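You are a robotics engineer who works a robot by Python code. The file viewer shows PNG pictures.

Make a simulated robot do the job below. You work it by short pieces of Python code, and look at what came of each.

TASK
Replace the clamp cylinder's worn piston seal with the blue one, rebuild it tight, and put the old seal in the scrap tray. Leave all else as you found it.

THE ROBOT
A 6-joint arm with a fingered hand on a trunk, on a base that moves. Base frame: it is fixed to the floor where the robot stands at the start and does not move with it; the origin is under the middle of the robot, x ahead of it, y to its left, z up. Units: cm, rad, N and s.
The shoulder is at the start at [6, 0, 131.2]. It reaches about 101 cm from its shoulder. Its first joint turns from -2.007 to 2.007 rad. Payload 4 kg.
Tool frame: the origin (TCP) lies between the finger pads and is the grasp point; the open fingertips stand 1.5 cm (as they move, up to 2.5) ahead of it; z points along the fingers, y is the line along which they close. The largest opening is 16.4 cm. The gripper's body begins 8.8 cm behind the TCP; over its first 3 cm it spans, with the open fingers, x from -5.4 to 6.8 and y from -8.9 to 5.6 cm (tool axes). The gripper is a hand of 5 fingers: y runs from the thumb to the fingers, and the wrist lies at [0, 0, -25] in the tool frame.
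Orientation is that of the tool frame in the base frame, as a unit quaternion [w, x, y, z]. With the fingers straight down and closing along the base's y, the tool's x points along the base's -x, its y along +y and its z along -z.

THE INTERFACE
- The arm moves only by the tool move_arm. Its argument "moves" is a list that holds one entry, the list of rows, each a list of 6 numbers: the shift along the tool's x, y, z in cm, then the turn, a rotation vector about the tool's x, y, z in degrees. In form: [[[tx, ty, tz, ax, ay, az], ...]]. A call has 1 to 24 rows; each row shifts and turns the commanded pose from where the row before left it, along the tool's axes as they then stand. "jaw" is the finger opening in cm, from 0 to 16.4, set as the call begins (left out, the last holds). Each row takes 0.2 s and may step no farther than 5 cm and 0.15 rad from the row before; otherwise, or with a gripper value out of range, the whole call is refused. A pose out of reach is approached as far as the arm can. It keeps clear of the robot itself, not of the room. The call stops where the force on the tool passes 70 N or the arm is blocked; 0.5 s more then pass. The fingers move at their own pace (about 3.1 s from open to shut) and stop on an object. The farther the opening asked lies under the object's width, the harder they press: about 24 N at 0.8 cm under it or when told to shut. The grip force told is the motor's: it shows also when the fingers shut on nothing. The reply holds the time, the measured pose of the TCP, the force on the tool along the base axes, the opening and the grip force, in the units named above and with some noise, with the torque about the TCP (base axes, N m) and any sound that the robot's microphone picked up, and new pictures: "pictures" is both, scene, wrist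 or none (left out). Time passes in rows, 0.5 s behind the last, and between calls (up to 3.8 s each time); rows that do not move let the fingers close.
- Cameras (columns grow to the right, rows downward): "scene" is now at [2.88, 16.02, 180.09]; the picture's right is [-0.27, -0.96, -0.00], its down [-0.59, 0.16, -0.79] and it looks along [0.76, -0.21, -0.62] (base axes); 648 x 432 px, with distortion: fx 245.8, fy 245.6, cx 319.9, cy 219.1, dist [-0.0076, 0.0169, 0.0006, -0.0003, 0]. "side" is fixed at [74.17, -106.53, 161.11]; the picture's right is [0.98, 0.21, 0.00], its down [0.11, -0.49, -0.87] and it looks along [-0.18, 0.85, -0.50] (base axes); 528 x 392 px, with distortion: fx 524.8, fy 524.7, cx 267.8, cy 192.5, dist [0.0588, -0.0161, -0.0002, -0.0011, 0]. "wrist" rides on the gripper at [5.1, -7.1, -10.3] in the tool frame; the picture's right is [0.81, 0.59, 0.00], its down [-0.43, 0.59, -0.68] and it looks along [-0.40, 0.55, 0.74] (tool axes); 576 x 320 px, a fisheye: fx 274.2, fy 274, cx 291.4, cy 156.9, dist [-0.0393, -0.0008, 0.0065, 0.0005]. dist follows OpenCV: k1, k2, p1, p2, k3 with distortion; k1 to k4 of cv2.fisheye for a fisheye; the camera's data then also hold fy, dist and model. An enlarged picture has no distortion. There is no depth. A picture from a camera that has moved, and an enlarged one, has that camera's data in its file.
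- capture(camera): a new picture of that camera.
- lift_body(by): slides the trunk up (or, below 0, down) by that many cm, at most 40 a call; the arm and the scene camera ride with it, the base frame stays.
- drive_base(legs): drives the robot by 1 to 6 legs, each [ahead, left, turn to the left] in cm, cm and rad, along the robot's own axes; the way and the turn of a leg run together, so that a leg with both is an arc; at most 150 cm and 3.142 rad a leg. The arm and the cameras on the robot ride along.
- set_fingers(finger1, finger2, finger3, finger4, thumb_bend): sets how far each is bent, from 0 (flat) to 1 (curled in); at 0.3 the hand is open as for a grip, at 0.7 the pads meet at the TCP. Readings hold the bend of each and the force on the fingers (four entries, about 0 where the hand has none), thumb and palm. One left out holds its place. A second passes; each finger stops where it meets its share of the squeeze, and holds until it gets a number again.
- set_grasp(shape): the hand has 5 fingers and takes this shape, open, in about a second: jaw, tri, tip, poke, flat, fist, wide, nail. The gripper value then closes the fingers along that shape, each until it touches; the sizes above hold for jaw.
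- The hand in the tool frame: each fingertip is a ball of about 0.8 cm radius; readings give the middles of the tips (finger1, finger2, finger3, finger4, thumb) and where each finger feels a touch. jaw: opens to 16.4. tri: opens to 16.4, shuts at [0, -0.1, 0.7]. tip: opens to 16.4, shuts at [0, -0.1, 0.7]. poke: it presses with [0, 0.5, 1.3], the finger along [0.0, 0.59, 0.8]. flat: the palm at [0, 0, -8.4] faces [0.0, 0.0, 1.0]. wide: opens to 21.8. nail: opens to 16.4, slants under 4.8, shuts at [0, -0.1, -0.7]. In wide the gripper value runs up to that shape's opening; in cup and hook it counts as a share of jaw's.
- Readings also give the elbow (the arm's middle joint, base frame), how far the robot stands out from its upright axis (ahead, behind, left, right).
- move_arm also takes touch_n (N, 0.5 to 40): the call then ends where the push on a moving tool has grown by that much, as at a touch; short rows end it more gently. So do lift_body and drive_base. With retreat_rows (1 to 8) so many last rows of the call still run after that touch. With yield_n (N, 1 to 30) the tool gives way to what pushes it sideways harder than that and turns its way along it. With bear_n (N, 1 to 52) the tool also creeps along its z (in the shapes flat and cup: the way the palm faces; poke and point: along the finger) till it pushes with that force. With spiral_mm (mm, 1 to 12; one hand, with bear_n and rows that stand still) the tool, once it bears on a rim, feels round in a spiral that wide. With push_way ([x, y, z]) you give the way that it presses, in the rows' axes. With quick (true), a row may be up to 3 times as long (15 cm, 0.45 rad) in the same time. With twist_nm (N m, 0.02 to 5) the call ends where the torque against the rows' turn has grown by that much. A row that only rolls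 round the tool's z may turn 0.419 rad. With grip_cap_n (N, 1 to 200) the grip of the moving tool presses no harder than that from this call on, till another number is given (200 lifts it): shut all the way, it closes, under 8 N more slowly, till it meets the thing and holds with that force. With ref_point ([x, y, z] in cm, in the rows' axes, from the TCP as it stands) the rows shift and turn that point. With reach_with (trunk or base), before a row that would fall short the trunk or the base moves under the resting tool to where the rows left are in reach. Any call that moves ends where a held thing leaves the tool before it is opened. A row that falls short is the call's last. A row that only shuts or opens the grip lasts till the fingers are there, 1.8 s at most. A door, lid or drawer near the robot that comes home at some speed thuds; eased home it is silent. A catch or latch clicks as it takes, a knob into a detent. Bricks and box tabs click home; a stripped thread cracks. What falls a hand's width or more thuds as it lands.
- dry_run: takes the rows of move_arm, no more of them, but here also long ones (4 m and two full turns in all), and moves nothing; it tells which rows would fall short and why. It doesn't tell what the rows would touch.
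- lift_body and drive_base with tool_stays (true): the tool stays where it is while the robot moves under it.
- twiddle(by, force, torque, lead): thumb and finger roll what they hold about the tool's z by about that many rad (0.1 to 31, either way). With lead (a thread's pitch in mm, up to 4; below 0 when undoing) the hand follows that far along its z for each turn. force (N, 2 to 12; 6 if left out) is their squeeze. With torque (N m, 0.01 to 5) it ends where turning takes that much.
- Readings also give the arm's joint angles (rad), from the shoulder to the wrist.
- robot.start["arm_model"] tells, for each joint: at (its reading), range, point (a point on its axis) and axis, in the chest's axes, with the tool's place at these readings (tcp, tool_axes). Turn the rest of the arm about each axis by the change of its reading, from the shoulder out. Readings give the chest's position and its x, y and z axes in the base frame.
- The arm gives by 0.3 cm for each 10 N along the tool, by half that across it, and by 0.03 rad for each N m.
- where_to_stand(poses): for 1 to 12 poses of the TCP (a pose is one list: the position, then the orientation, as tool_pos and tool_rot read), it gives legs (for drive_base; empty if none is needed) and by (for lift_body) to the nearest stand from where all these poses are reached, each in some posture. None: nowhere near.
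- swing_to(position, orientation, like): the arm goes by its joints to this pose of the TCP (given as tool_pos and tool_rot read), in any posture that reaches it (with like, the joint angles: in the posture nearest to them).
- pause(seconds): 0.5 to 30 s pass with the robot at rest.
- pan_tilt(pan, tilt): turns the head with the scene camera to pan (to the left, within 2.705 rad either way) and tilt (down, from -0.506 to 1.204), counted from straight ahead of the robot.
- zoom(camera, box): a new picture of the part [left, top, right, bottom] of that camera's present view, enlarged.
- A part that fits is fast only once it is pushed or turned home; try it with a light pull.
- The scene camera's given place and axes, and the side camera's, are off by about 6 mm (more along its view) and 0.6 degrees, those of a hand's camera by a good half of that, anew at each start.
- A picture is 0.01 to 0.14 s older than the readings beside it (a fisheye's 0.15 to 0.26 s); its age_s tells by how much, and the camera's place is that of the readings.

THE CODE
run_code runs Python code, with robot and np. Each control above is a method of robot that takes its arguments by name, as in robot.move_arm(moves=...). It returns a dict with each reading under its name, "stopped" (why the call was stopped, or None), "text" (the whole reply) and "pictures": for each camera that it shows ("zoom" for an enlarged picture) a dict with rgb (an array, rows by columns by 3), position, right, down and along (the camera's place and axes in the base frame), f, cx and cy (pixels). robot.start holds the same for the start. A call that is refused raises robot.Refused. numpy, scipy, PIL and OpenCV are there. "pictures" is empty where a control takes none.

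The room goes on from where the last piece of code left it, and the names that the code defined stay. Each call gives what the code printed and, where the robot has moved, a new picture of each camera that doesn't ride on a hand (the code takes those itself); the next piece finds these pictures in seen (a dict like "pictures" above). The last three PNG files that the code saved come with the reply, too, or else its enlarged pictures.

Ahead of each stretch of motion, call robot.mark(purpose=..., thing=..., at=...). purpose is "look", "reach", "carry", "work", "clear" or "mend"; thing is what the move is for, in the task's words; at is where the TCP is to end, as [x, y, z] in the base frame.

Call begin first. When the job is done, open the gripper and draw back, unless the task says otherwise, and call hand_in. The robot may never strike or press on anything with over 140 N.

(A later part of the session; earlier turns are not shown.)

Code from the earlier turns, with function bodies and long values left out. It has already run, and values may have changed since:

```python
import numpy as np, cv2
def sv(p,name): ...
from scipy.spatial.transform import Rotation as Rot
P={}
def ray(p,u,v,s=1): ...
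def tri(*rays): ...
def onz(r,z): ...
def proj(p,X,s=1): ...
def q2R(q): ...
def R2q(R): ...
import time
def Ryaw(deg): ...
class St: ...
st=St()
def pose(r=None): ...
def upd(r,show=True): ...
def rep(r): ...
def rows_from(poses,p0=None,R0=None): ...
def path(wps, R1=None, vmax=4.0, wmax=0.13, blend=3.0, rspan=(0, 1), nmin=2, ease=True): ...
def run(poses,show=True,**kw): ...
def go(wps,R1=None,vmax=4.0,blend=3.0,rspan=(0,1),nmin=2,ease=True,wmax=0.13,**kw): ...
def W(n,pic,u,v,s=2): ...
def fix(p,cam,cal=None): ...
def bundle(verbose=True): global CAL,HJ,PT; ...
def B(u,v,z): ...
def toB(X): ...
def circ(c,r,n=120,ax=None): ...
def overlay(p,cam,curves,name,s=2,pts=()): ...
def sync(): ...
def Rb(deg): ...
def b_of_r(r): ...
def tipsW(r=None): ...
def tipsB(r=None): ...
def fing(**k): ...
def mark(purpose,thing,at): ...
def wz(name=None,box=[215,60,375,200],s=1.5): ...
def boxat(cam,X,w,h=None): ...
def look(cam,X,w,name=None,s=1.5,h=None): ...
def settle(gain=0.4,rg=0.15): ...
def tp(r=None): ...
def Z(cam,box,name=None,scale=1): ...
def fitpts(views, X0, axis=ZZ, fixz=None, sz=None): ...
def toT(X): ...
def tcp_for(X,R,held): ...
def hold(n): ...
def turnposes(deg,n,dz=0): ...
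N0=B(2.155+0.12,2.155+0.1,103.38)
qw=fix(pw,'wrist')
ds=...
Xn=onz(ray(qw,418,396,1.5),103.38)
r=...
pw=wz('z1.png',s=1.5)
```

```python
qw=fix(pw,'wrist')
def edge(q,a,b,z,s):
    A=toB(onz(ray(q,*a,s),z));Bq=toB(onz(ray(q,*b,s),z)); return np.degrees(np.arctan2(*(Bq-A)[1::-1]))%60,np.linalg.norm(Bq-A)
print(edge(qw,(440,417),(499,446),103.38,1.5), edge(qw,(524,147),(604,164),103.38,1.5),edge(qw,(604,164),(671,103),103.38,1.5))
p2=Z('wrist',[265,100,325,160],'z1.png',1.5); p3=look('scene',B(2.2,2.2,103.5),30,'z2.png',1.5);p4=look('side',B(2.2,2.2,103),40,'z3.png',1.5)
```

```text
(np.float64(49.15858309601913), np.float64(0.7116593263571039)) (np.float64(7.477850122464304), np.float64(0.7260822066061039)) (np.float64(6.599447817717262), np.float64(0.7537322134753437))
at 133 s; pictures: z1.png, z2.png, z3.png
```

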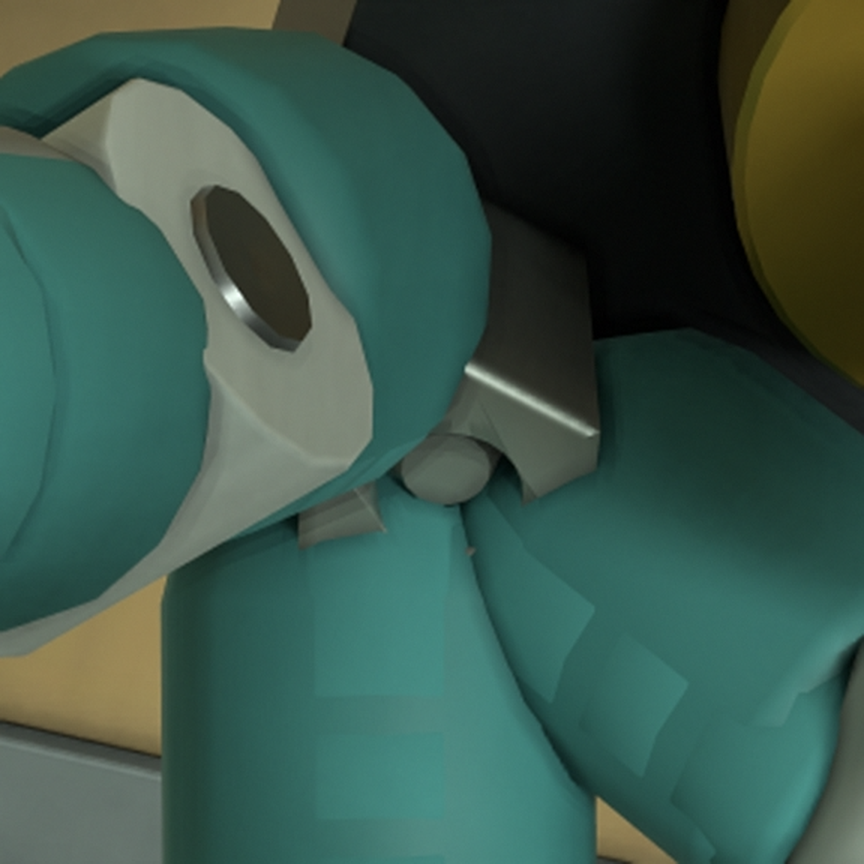

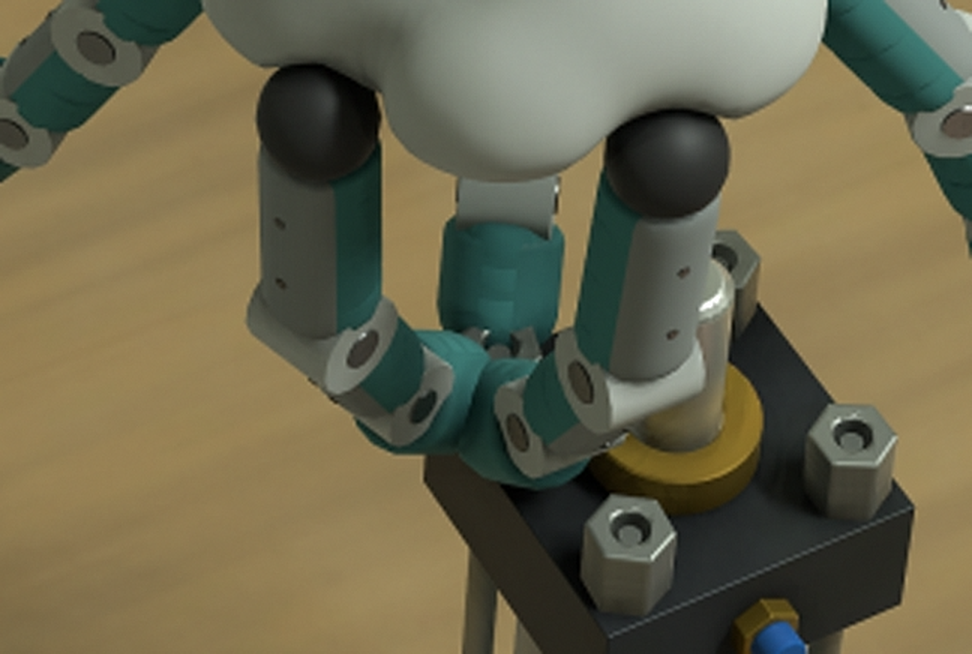

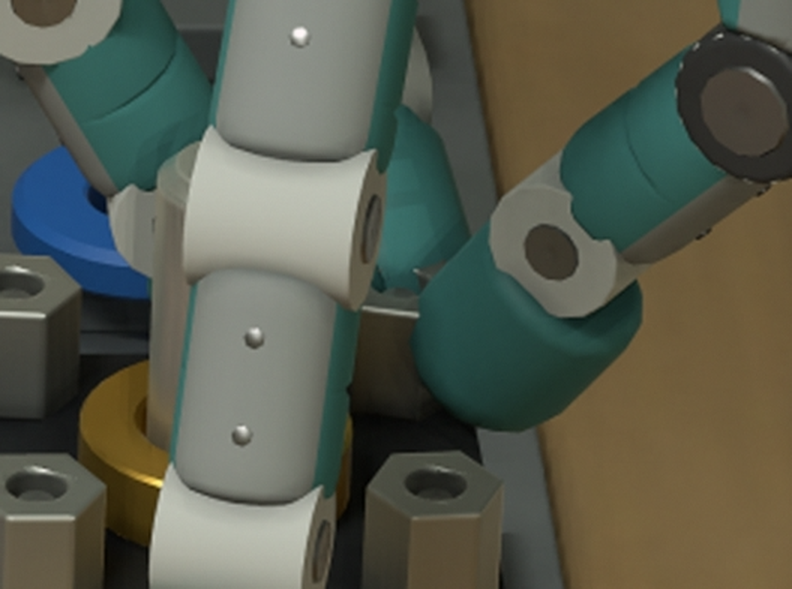

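```python
def yawb(): 
    x=st.cR[:,1]; return (np.degrees(np.arctan2(-x[0],x[1]))-11.4+278)%360-278
def poses_to(yaw,p=None,n=None,zero=1):
    y0=yawb(); dlt=yaw-y0; n=n or max(1,int(np.ceil(abs(dlt)/23.5))); p0=st.cp.copy(); p=p0 if p is None else np.array(p)
    out=[(p0,st.cR.copy())]*zero
    for i in range(n):
        f=(i+1)/n
        out.append((p0+(p-p0)*f,Rot.from_euler('z',dlt*f,degrees=True).as_matrix()@st.cR))
    return out
def short(r,tag=''):
    p,R=pose(r); print(f"{tag} t={r['time_s']} B={toB(p).round(2)} F={r['force']} Mz={r['moment'][2]} w={r['grip_width']} g={r['grasp_force']} ff={[r['finger forces'][i] for i in(1,2,4)]}",r['stopped'] or '',*[l for l in r['text'].split('\n') if l.startswith('heard')])
def stroke(y0,y1,dz=0,op=1.95,cap=8,verbose=True,**kw):
    r=run(poses_to(y0),jaw=op,show=False)
    if r['stopped']: short(r,'back'); return r
    r=run(poses_to(y1,st.cp+[0,0,dz]),jaw=0,grip_cap_n=cap,show=False,**kw)
    if verbose or r['stopped']: short(r,'turn')
    return r
t_=time.time()
for i in range(7):
    r=stroke(2,49,dz=0.013)
    if r['stopped']: break
print(time.time()-t_)
r=run(poses_to(2),jaw=1.95,show=False); short(r)
pw=wz('z1.png',s=1.5); ps=look('side',B(0,0,104),60,'z3.png',2);p3=look('scene',B(1,1,103.5),40,'z2.png',1.5)
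```

```text
turn t=136.7 B=[  2.2    2.39 103.72] F=[2.0, 2.8, 0.1] Mz=-0.06 w=0.62 g=7.3 ff=[6.2, 4.2, 7.0] 
turn t=140.3 B=[  2.15   2.16 103.72] F=[0.0, 1.7, -0.7] Mz=-0.06 w=0.34 g=5.9 ff=[5.0, 4.3, 7.2] 
turn t=144.2 B=[  2.16   2.23 103.74] F=[0.3, 1.1, 0.0] Mz=-0.07 w=1.08 g=7.0 ff=[6.4, 2.9, 6.3] 
turn t=147.8 B=[  2.25   2.12 103.73] F=[-0.5, 2.6, 0.0] Mz=-0.09 w=1.01 g=8.2 ff=[6.9, 4.5, 6.5] 
turn t=151.5 B=[  2.29   2.17 103.82] F=[0.4, 1.7, -0.5] Mz=-0.05 w=1.23 g=7.8 ff=[6.0, 4.2, 5.9] 
turn t=155.2 B=[  2.24   2.26 103.83] F=[0.0, 0.0, 0.4] Mz=-0.07 w=0.93 g=6.9 ff=[6.1, 4.0, 7.2] 
turn t=158.8 B=[  2.23   2.23 103.8 ] F=[0.7, 2.7, 0.4] Mz=-0.09 w=0.82 g=8.5 ff=[7.2, 5.1, 7.5] 
85.13970279693604
 t=161.0 B=[  2.15   2.08 103.9 ] F=[-0.3, -0.4, 0.3] Mz=0.03 w=1.84 g=0.0 ff=[0.0, 0.0, 0.1]
at 161 s; pictures: scene, side, z1.png, z3.png, z2.png
```

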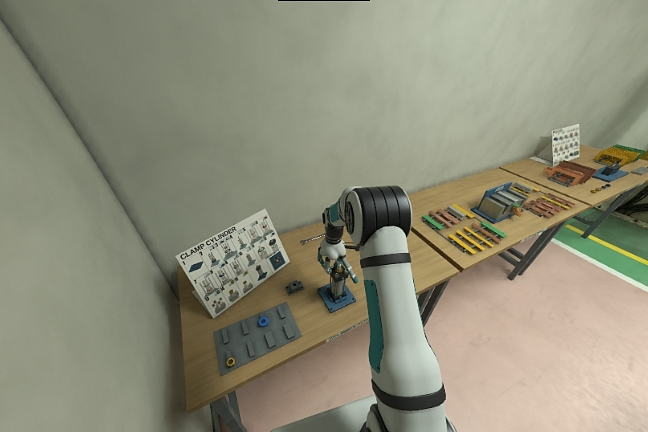

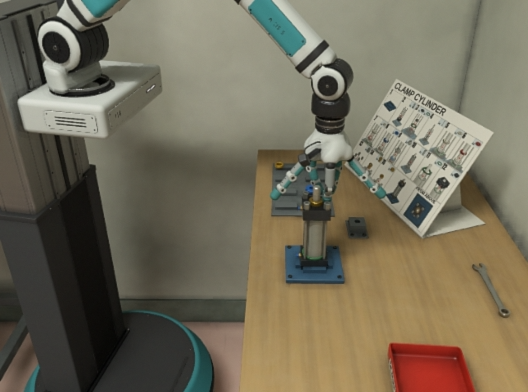

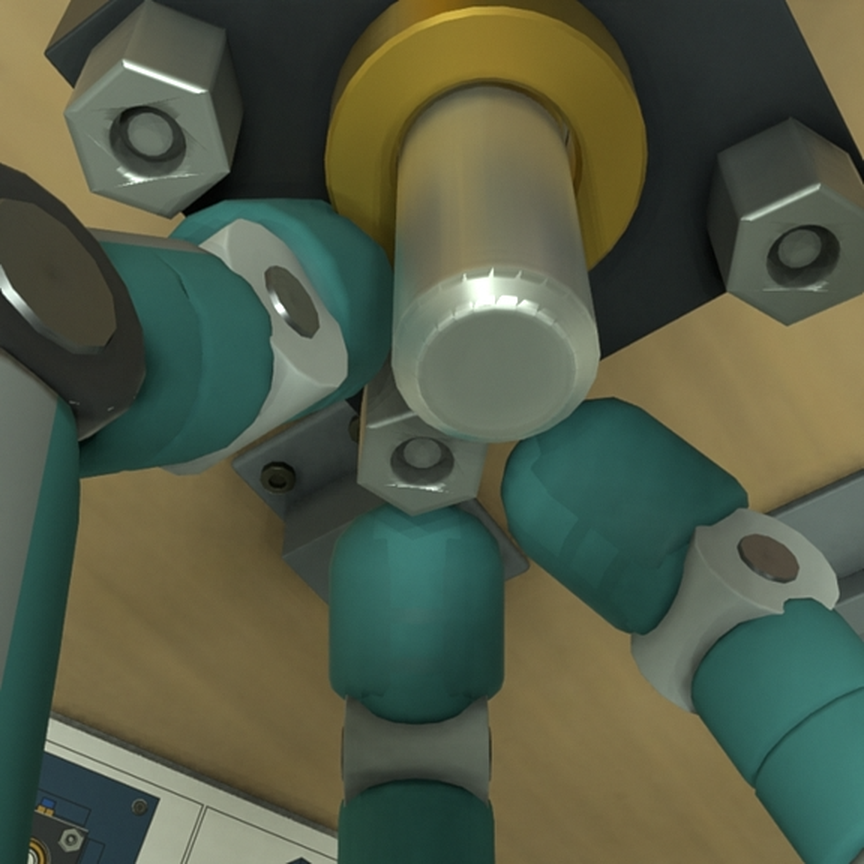

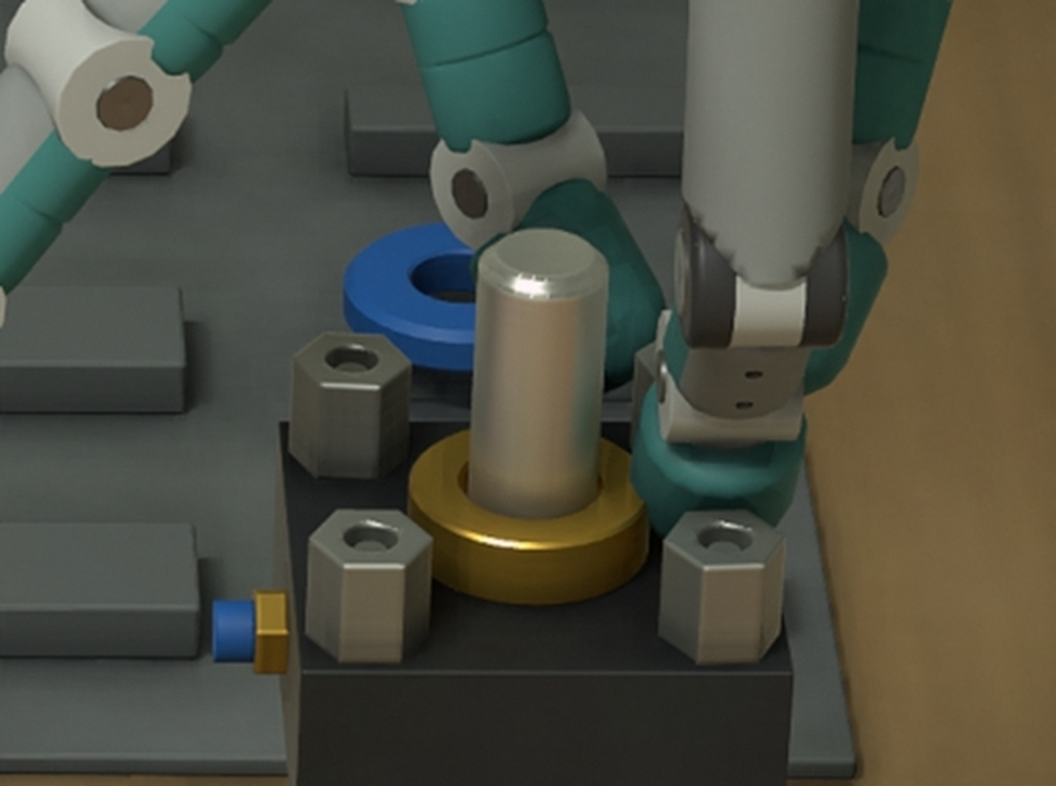

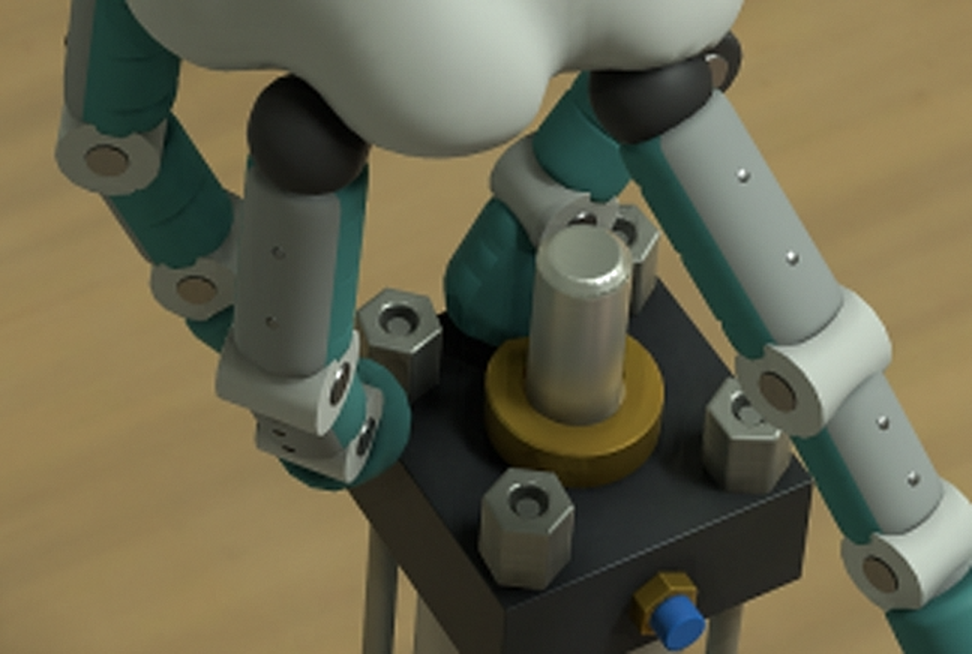

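```python
def hexang(q,vs,z,s):
    X=np.array([toB(onz(ray(q,*a,s),z))[:2] for a in vs]); e=np.diff(X,axis=0); a=np.arctan2(e[:,1],e[:,0])
    return (np.degrees(np.angle(np.exp(6j*a).sum()))/6).round(1), np.linalg.norm(e,axis=1).round(2)
q1=fix(P['w1'],'wrist'); qw=fix(pw,'wrist')
print('++ first',hexang(q1,[(465,895),(523,862),(593,895),(593,958),(537,989),(468,955)],103.38,2))
print('-+ first',hexang(q1,[(818,655),(888,617),(957,655),(957,725),(889,762),(822,722)],103.38,2))
print('+- first',hexang(q1,[(173,555),(235,503),(309,530),(325,617),(265,664),(185,632)],103.38,2))
print('++ now',hexang(qw,[(365,428),(358,483),(415,518),(478,497),(484,445)],103.38,1.5))
print('-+ now',hexang(qw,[(818,183),(745,216),(727,292),(788,324),(860,294)],103.38,1.5))
print('+- now',hexang(qw,[(66,115),(124,62),(207,88),(229,167),(170,217),(91,191)],103.38,1.5))
p2=Z('wrist',[255,105,325,175],'z1.png',1.5)
```

```text
++ first (np.float64(-4.5), array([0.71, 0.81, 0.73, 0.7 , 0.83]))
-+ first (np.float64(-3.8), array([0.72, 0.78, 0.69, 0.72, 0.8 ]))
+- first (np.float64(1.1), array([0.77, 0.69, 0.79, 0.75, 0.78]))
++ now (np.float64(-10.3), array([0.74, 0.78, 0.75, 0.7 ]))
-+ now (np.float64(-5.2), array([0.69, 0.8 , 0.74, 0.71]))
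+- now (np.float64(6.1), array([0.74, 0.72, 0.73, 0.77, 0.74]))
at 161 s; pictures: z1.png
```

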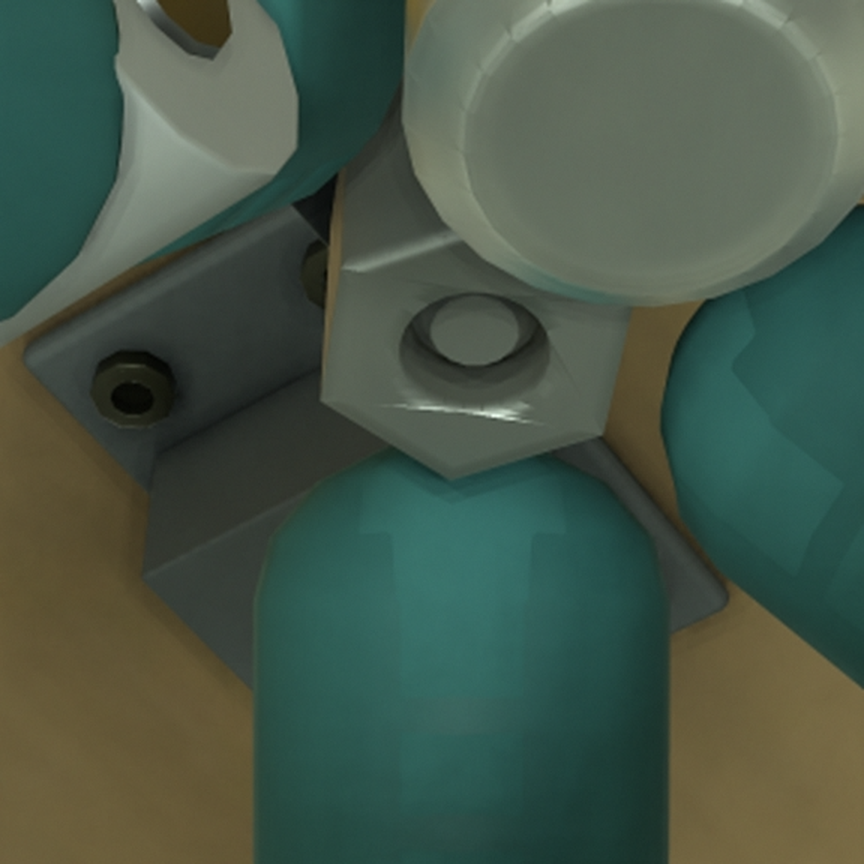

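```python
Xn=onz(ray(qw,421,459,1.5),103.38); print(toB(Xn))
settle(0.6,0.3)
mark('work','tie-rod nut',Xn+[0,0,0.35])
r=run(poses_to(-3,Xn+[0,0,0.35],zero=0),show=False); short(r)
r=run(hold(8),jaw=0,grip_cap_n=17,show=False); short(r); tp()
for y in (12,24,36,48):
    if np.hypot(*r['force'][:2])>4.5 or r['stopped']: break
    r=run(poses_to(y,zero=0),show=False); short(r); tp()
pw=wz('z1.png',s=1.5); ps=look('side',B(0,0,104),60,'z3.png',1.5)
```

```text
[  2.201   2.032 103.38 ]
 t=161.7 B=[  2.12   2.   103.64] F=[0.4, 0.1, 0.4] Mz=-0.01 w=1.88 g=0.0 ff=[0.1, 0.0, 0.0] 
 t=164.1 B=[  2.11   2.03 103.6 ] F=[-0.1, 1.0, 0.6] Mz=-0.04 w=0.71 g=12.2 ff=[6.1, 6.6, 7.3] 
  bend [0.26, 0.7, 0.7, 0.23, 0.68] tips [[8.96, -2.88, 0.47], [0.69, 0.67, 0.58], [-0.62, 0.68, 0.62], [-9.42, -2.99, 0.36], [0.04, -0.79, 0.51]]
 t=164.9 B=[  2.16   2.03 103.64] F=[-1.9, 0.2, -0.6] Mz=-0.08 w=0.71 g=16.6 ff=[5.1, 7.0, 9.3] 
  bend [0.27, 0.7, 0.69, 0.26, 0.68] tips [[8.96, -2.86, 0.5], [0.44, 0.79, 0.51], [-0.52, 0.91, 0.62], [-9.05, -2.96, 0.57], [0.04, -0.79, 0.51]]
 t=165.6 B=[  2.21   2.01 103.65] F=[-2.6, 1.2, 0.7] Mz=-0.08 w=0.72 g=17.4 ff=[6.9, 10.5, 14.2] 
  bend [0.27, 0.71, 0.7, 0.26, 0.68] tips [[8.96, -2.86, 0.5], [0.26, 0.69, 0.33], [-0.65, 0.64, 0.55], [-9.05, -2.96, 0.57], [0.04, -0.79, 0.51]]
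 t=166.3 B=[  2.07   1.99 103.67] F=[-2.5, -3.4, 1.3] Mz=-0.04 w=0.66 g=17.1 ff=[4.5, 12.2, 14.3] 
  bend [0.27, 0.72, 0.69, 0.26, 0.68] tips [[8.96, -2.86, 0.5], [0.66, 0.03, 0.3], [-0.72, 0.72, 0.6], [-9.05, -2.96, 0.57], [0.04, -0.79, 0.51]]
 t=167.0 B=[  2.25   1.83 103.81] F=[-1.3, -3.0, 1.6] Mz=-0.08 w=0.6 g=17.1 ff=[14.6, 12.1, 14.1] 
  bend [0.27, 0.72, 0.68, 0.26, 0.68] tips [[8.96, -2.86, 0.5], [0.53, 0.1, 0.34], [-0.98, 0.76, 0.7], [-9.05, -2.96, 0.57], [-0.01, -0.67, 0.38]]
at 167 s; pictures: scene, side, z1.png, z3.png
```

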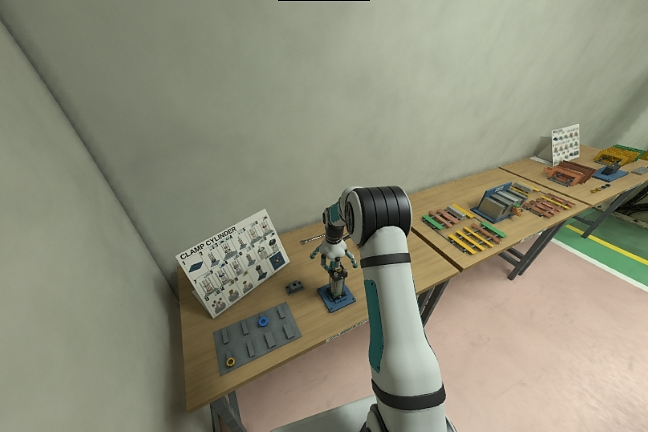

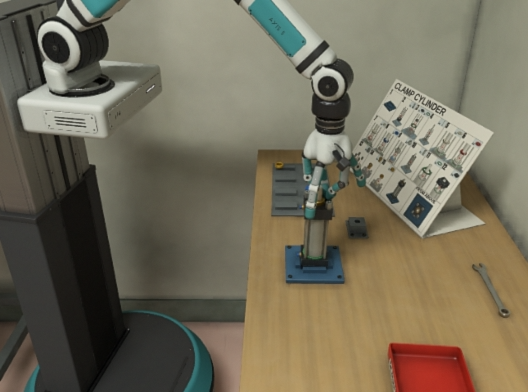

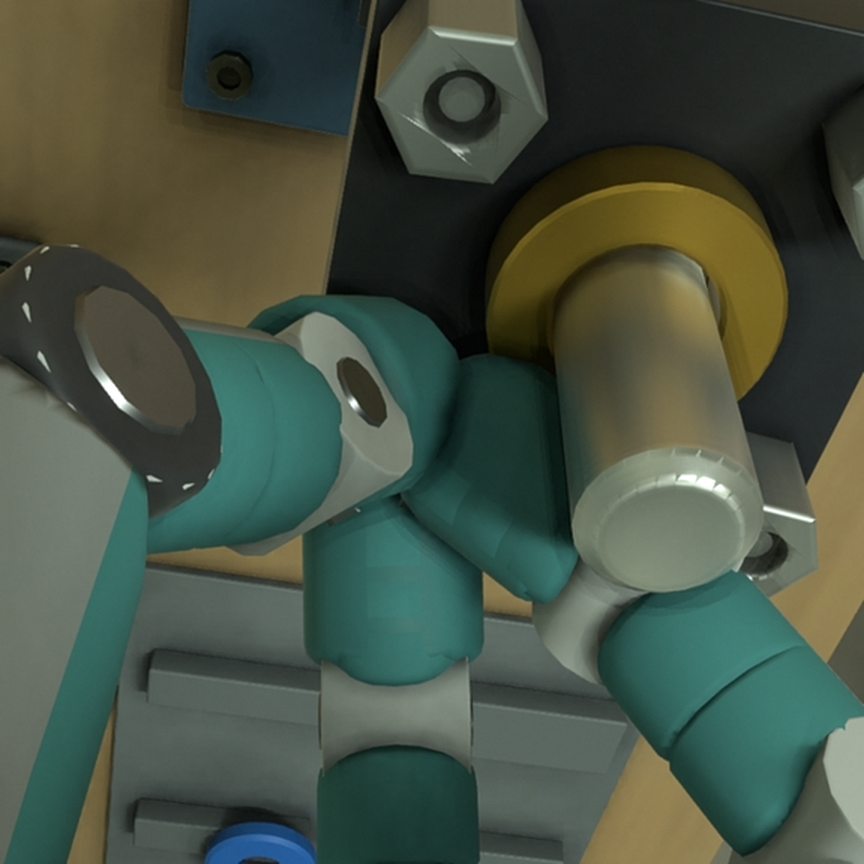

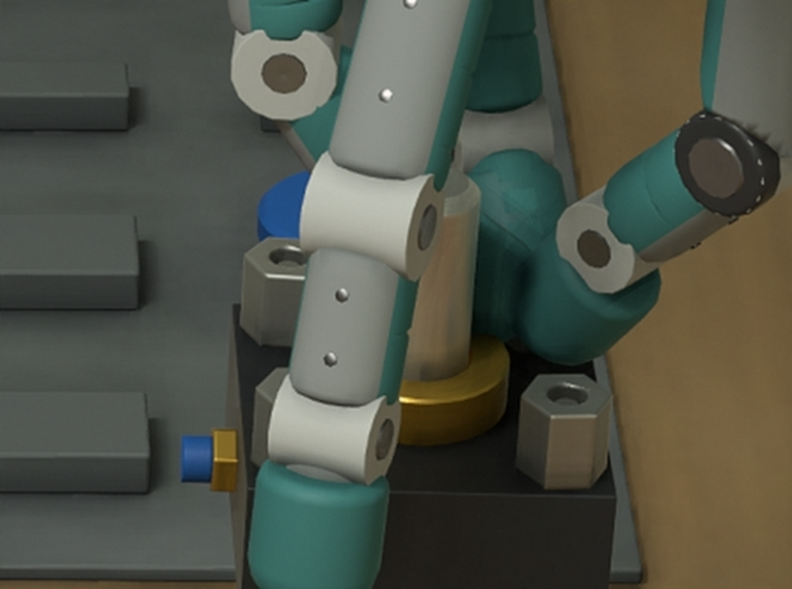

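```python
r=run(poses_to(15),jaw=2.1,show=False); short(r)
pw=wz('z1.png',s=1.5); p3=look('scene',B(1,1,103.5),36,'z2.png',1.5); p2=Z('wrist',[255,105,325,175],'z3.png',1.5)
```

```text
t=169.2 B=[  2.25   2.25 103.81] F=[-0.6, -1.1, -1.4] Mz=0.02 w=2.05 g=0.1 ff=[0.1, 0.1, 0.0]
at 169 s; pictures: scene, side, z1.png, z2.png, z3.png
```

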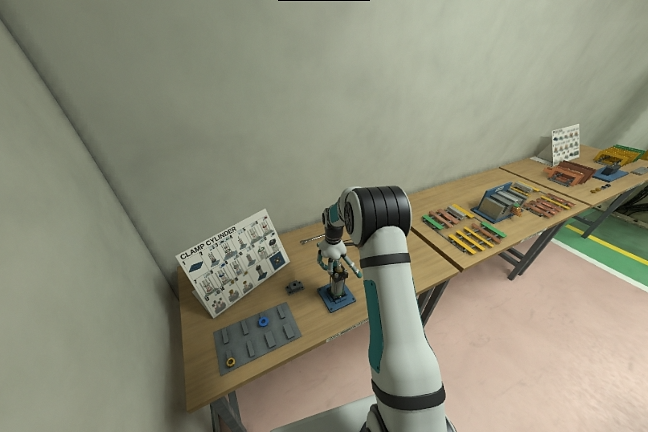

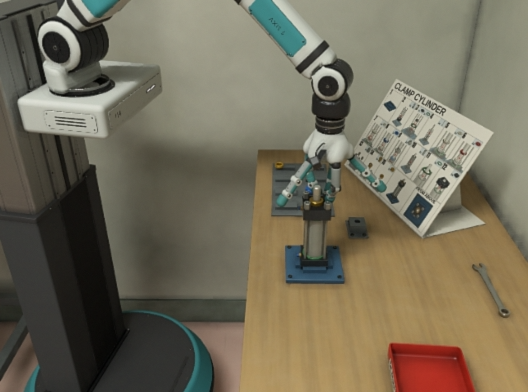

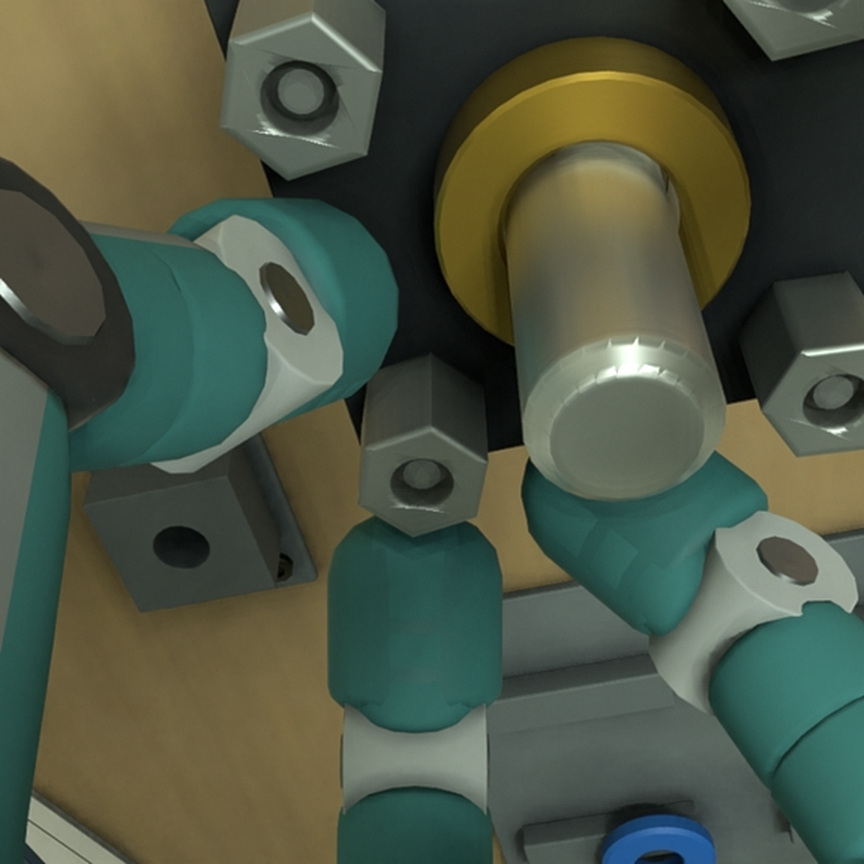

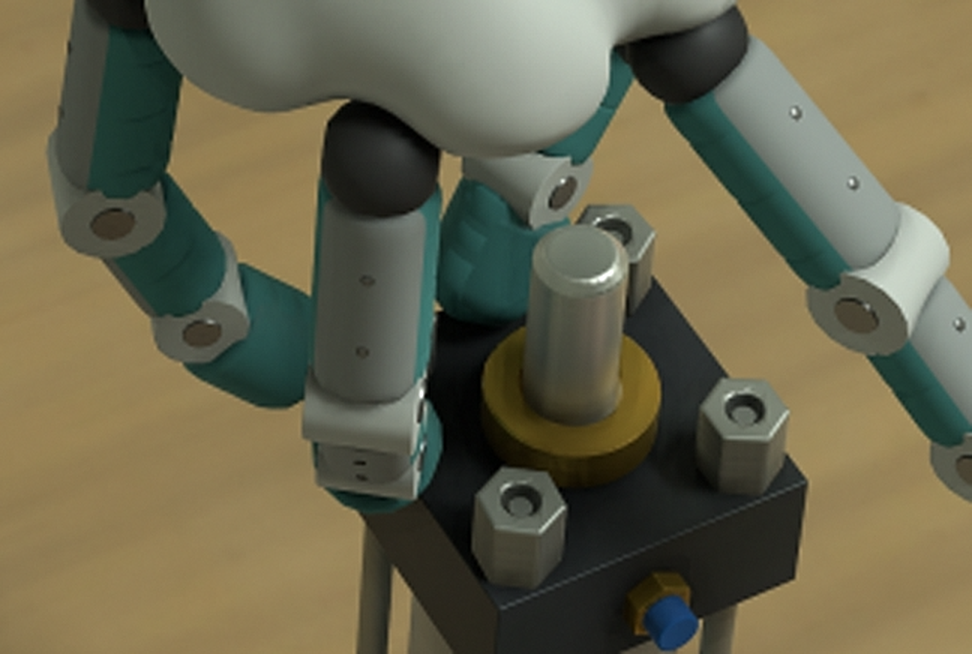

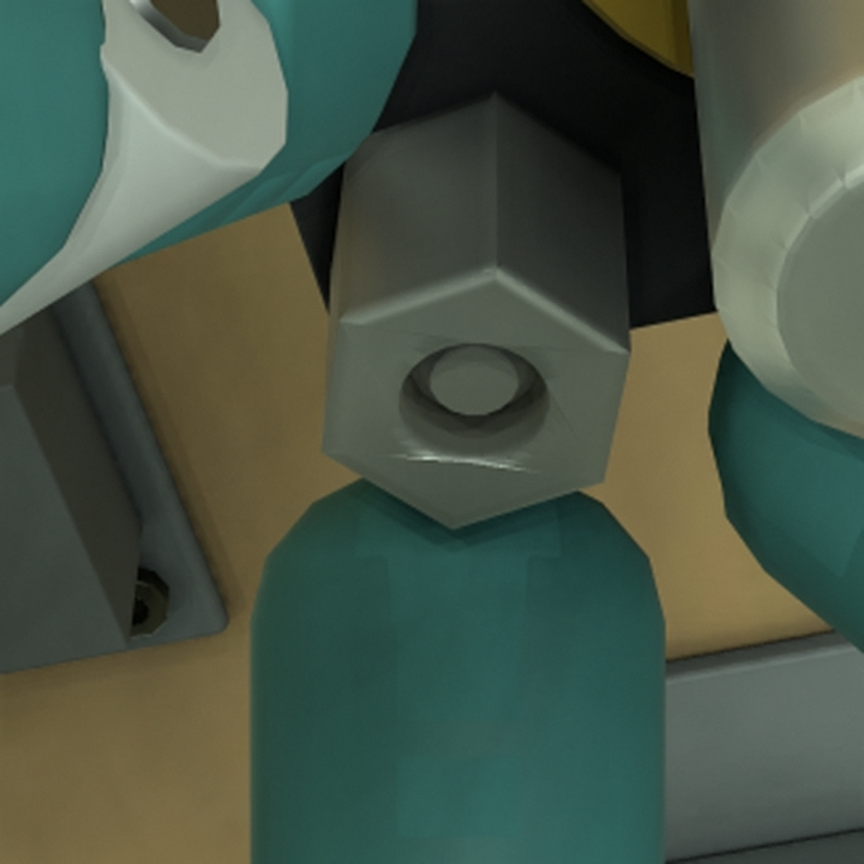

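```python
qw=fix(p2,'wrist')
print(hexang(qw,[(340,321),(497,268),(629,350),(604,482),(455,528),(324,453)],103.38,1.5))
Xn=onz(ray(qw,475,401,1.5),103.38); print(toB(Xn))
def stroke(y0,y1,dz=0,op=1.95,cap=8,wait=1,verbose=True,p=None,pic=None,**kw):
    r=run(poses_to(y0,p),jaw=op,show=False)
    if r['stopped']: short(r,'back'); return r
    if pic: Z('wrist',[255,105,325,175],pic,1)
    r=run(poses_to(y1,st.cp+[0,0,dz],zero=wait),jaw=0,grip_cap_n=cap,show=False,**kw)
    if verbose or r['stopped']: short(r,'turn')
    return r
settle(0.5,0.3)
r=stroke(2,49,cap=12,wait=4,p=Xn+[0,0,0.36],pic='z1.png')
r=stroke(2,49,cap=12,wait=4,pic='z2.png')
r=run(poses_to(2),jaw=1.95,show=False); p2=Z('wrist',[255,105,325,175],'z3.png',1)
```

```text
(np.float64(2.2), array([0.75, 0.73, 0.76, 0.74, 0.74]))
[  2.338   2.384 103.38 ]
Traceback (most recent call last):
  File "code47", line 13, in <module>
    r=stroke(2,49,cap=12,wait=4,p=Xn+[0,0,0.36],pic='z1.png')
  File "code47", line 6, in stroke
    r=run(poses_to(y0,p),jaw=op,show=False)
  File "code9", line 61, in run
    r=robot.move_arm(moves=[rows_from(ch)],**k)
Refused: row 2 steps farther than a row can; nothing moved
at 169 s; pictures: scene, side
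```

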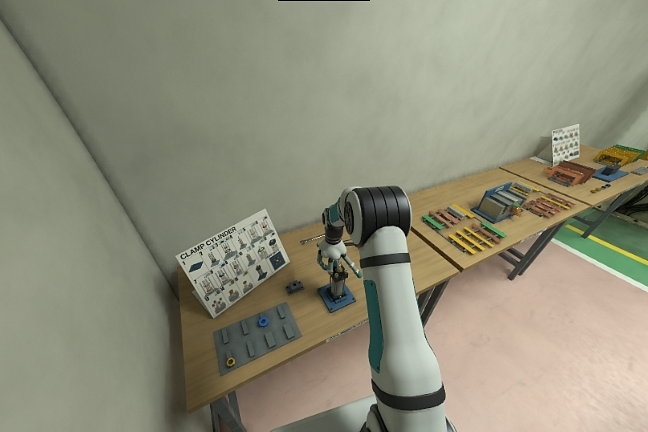

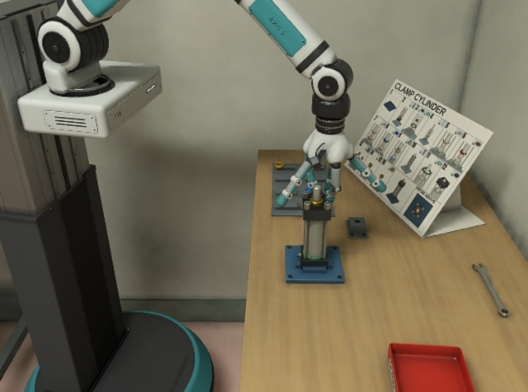

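```python
def poses_to(yaw,p=None,n=None,zero=1,dz=0):
    y0=yawb(); dlt=yaw-y0; n=n or max(1,int(np.ceil(abs(dlt)/23.5))); p0=st.cp.copy(); R0=st.cR.copy()
    out=[(p0,R0)]*zero
    if p is not None: p0=np.array(p,float); out.append((p0,R0))
    for i in range(n):
        f=(i+1)/n
        out.append((p0-R0[:,2]*dz*f,R0@Rot.from_euler('z',-dlt*f,degrees=True).as_matrix()))
    return out
def stroke(y0,y1,dz=0,op=1.95,cap=8,wait=1,verbose=True,p=None,pic=None,**kw):
    r=run(poses_to(y0,p),jaw=op,show=False)
    if r['stopped']: short(r,'back'); return r
    if pic: Z('wrist',[255,105,325,175],pic,1)
    r=run(poses_to(y1,dz=dz,zero=wait),jaw=0,grip_cap_n=cap,show=False,**kw)
    if verbose or r['stopped']: short(r,'turn')
    return r
r=stroke(2,49,cap=12,wait=4,p=Xn+[0,0,0.36],pic='z1.png')
r=stroke(2,49,cap=12,wait=4,pic='z2.png')
r=run(poses_to(2),jaw=1.95,show=False); p2=Z('wrist',[255,105,325,175],'z3.png',1)
```

```text
turn t=172.6 B=[  2.5    2.65 104.03] F=[3.5, 4.0, 2.7] Mz=-0.05 w=0.1 g=0.0 ff=[0.0, 0.0, 0.1] 
turn t=177.6 B=[  2.4    2.37 103.79] F=[1.0, 2.9, 0.4] Mz=-0.02 w=0.66 g=12.1 ff=[7.0, 4.2, 7.6]
at 180 s; pictures: scene, side, z1.png, z2.png, z3.png
```

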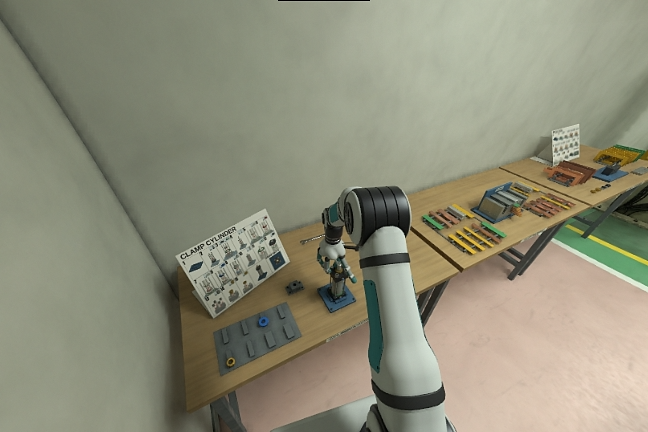

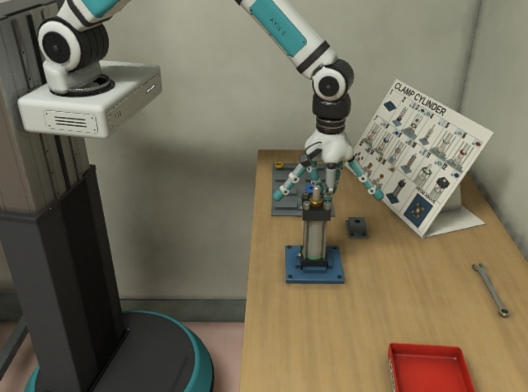

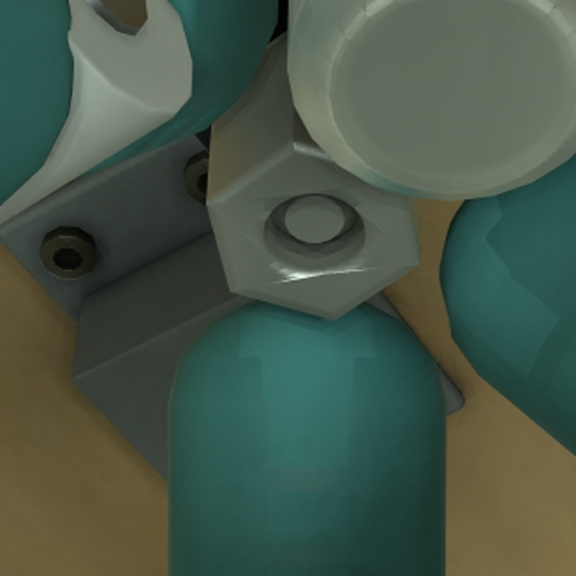

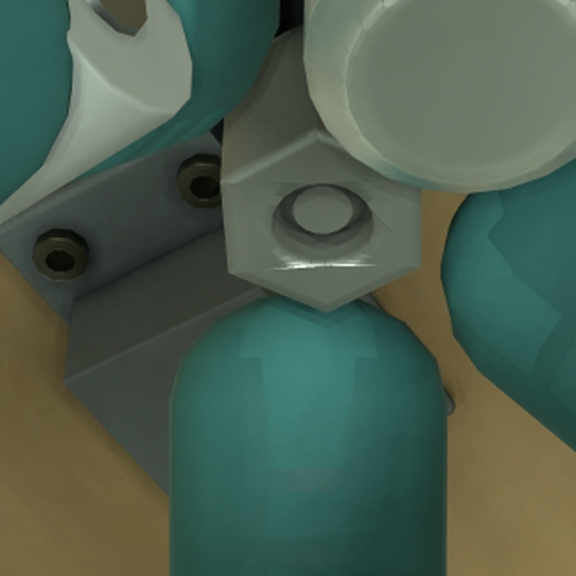

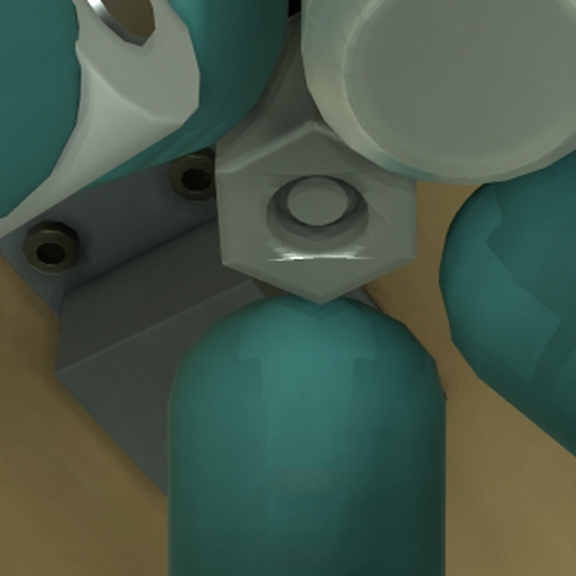

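```python
qo=fix(pw,'wrist')
print('+- at15',hexang(qo,[(222,124),(230,42),(311,12),(382,69),(367,152),(290,180)],103.38,1.5))
print('head edge',edge(qo,(492,452),(755,399),101.97,1.5),edge(qo,(207,10),(355,430),101.97,1.5))
q2=fix(p2,'wrist'); print('now',hexang(q2,[(315,121),(216,173),(221,262),(323,304),(416,258),(415,180)],103.38,1))
pw=wz('z1.png',s=2); pc=look('scene',B(0,0,103.5),36,'z2.png',2); ps=look('side',B(0,0,96),150,'z3.png',2)
```

```text
+- at15 (np.float64(-0.9), array([0.72, 0.73, 0.74, 0.75, 0.74]))
head edge (np.float64(53.80745360367385), np.float64(3.0395951138876667)) (np.float64(23.618860494127134), np.float64(4.905429971429138))
now (np.float64(-1.8), array([0.76, 0.73, 0.78, 0.74, 0.64]))
at 180 s; pictures: z1.png, z2.png, z3.png
```

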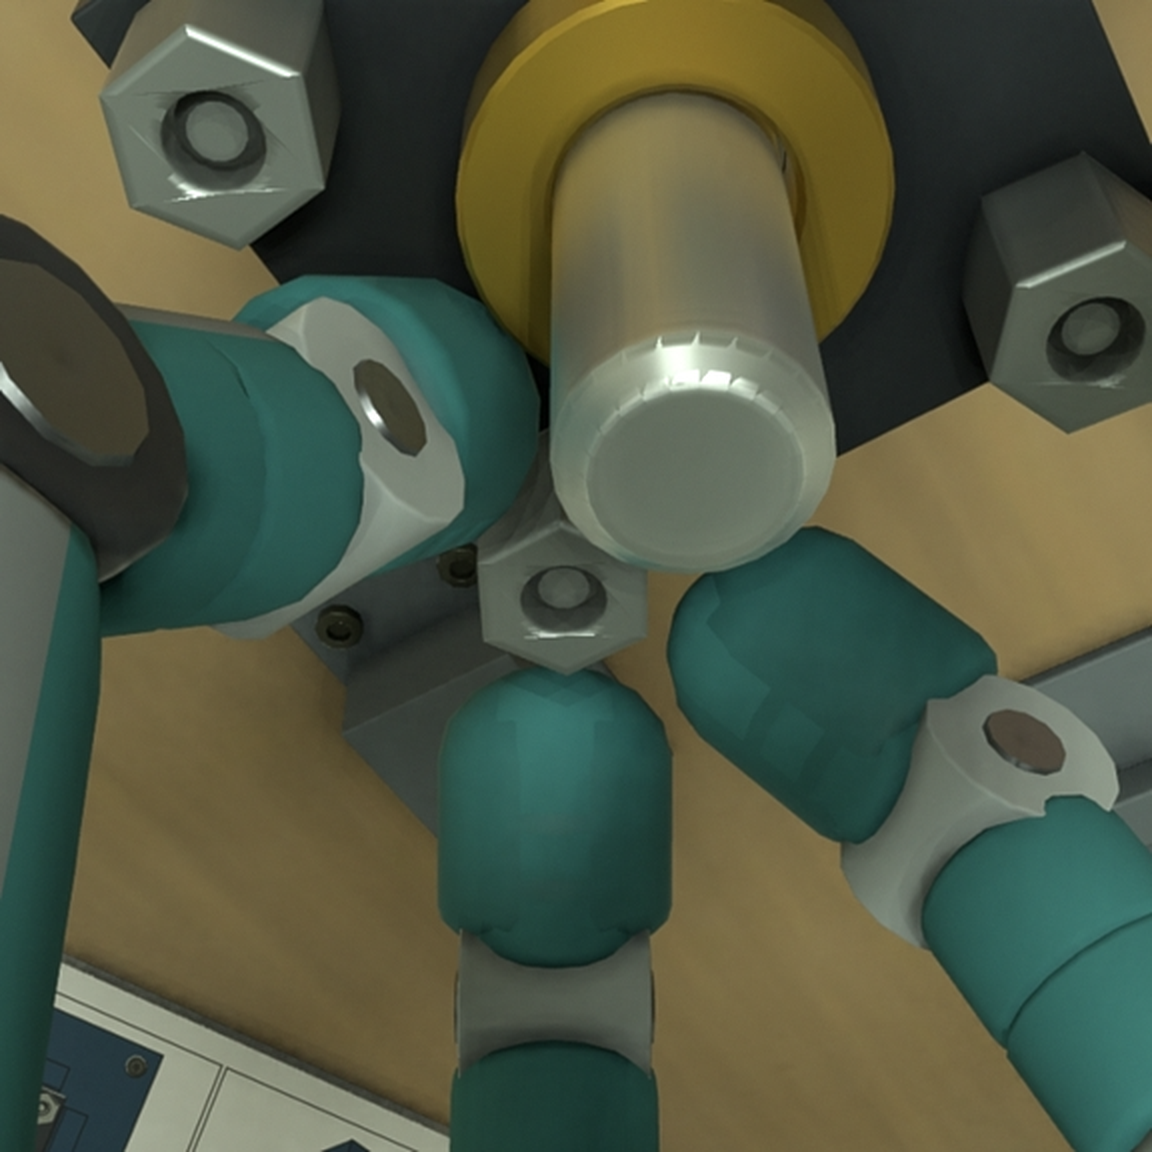

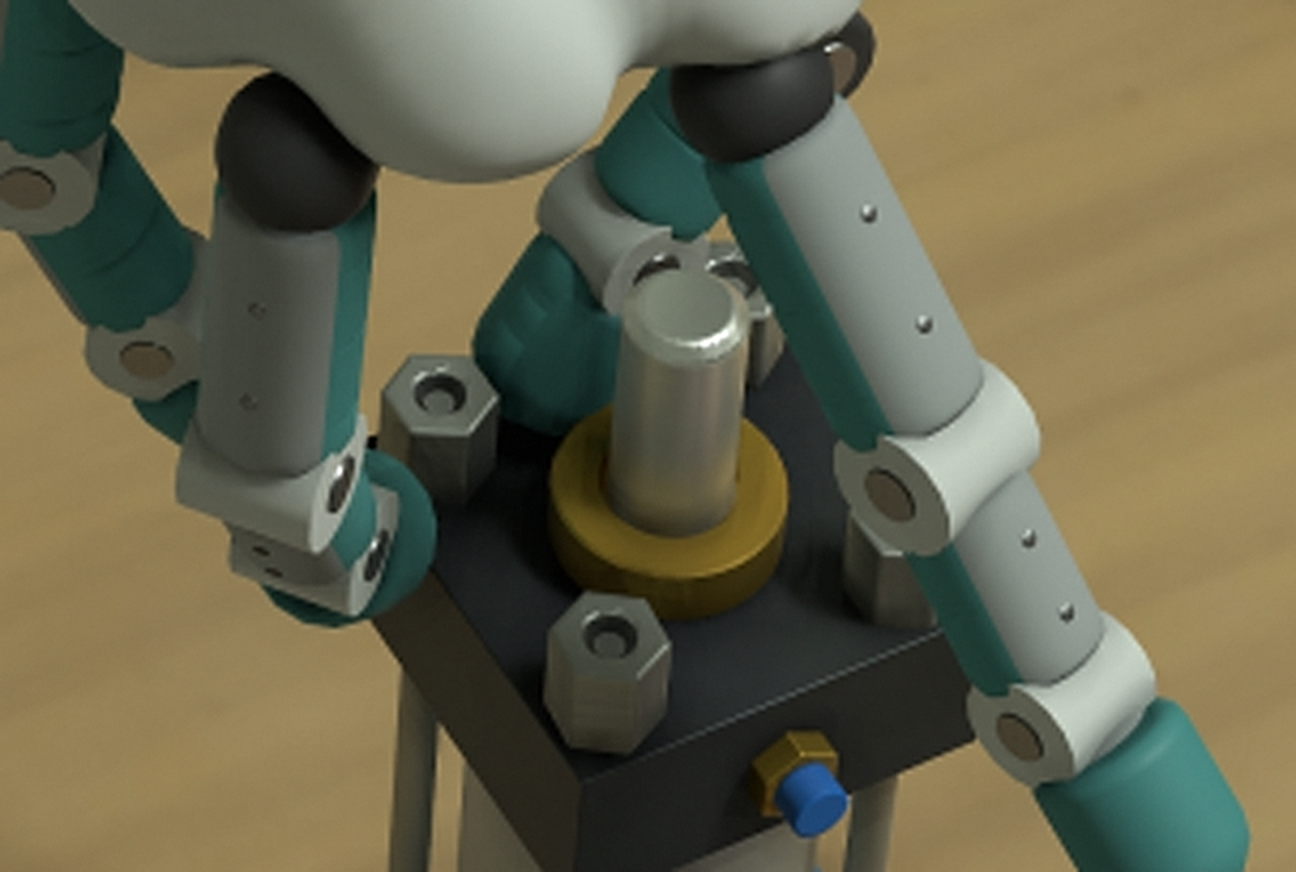

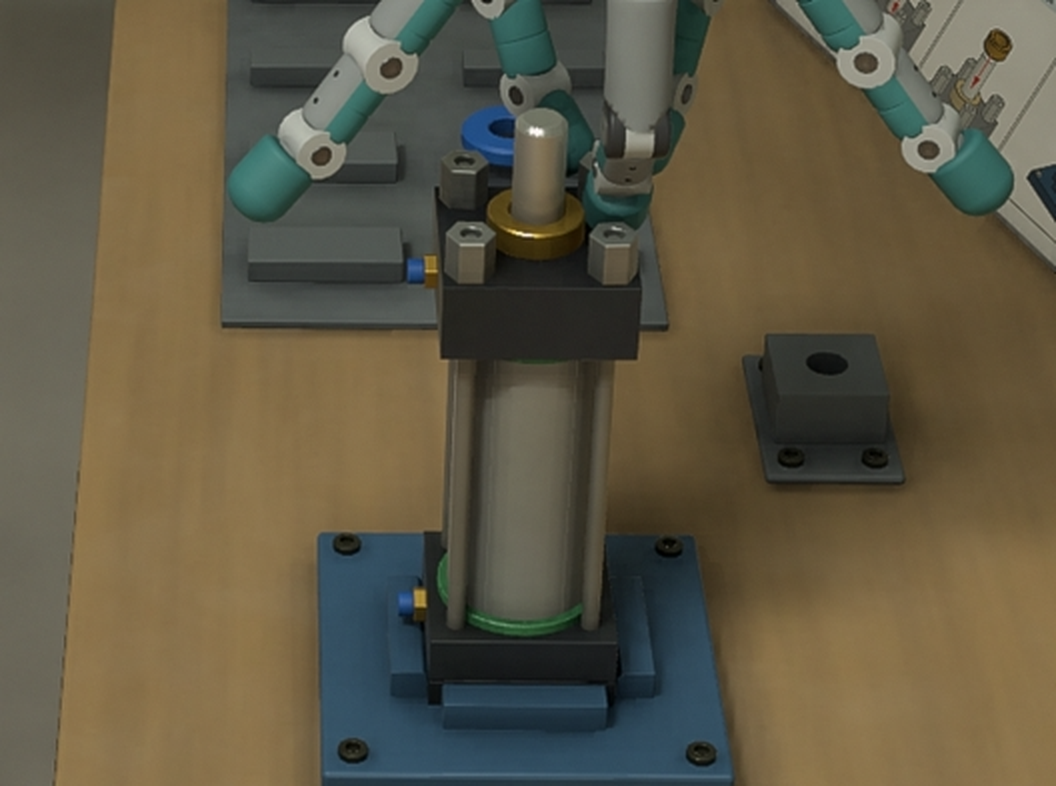

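```python
qw=fix(pw,'wrist'); qc=fix(pc,'scene')
print(toB(tri(ray(qw,564,597,2),ray(qc,441,394,2))[0]),toB(tri(ray(qw,1096,339,2),ray(qc,609,637,2))[0]))
print('++',hexang(qw,[(563,523),(478,563),(483,640),(567,675),(646,636),(647,568)],103.38,2))
print('+-',hexang(qw,[(102,97),(188,27),(296,74),(324,189),(240,249),(133,207)],103.38,2))
print('-+',hexang(qw,[(1122,246),(1015,287),(990,384),(1069,434)],103.38,2))
print('head edge',edge(qw,(838,453),(988,383),101.97,2))
a=Z('wrist',[270,120,315,165]); 
im1=cv2.resize(P['w1']['rgb'][400:510,210:320],(660,660),interpolation=cv2.INTER_CUBIC)
im2=cv2.resize(a['rgb'],(660,660),interpolation=cv2.INTER_CUBIC)
sv(np.hstack([im1,im2]),'z1.png')
```

```text
[  2.161   2.031 103.265] [ -2.193   2.135 103.396]
++ (np.float64(-2.6), array([0.75, 0.75, 0.76, 0.74, 0.66]))
+- (np.float64(2.2), array([0.74, 0.7 , 0.76, 0.73, 0.73]))
-+ (np.float64(-8.1), array([0.72, 0.75, 0.75]))
head edge (np.float64(56.125160380640835), np.float64(1.2952222392450148))
at 180 s; pictures: z1.png
```

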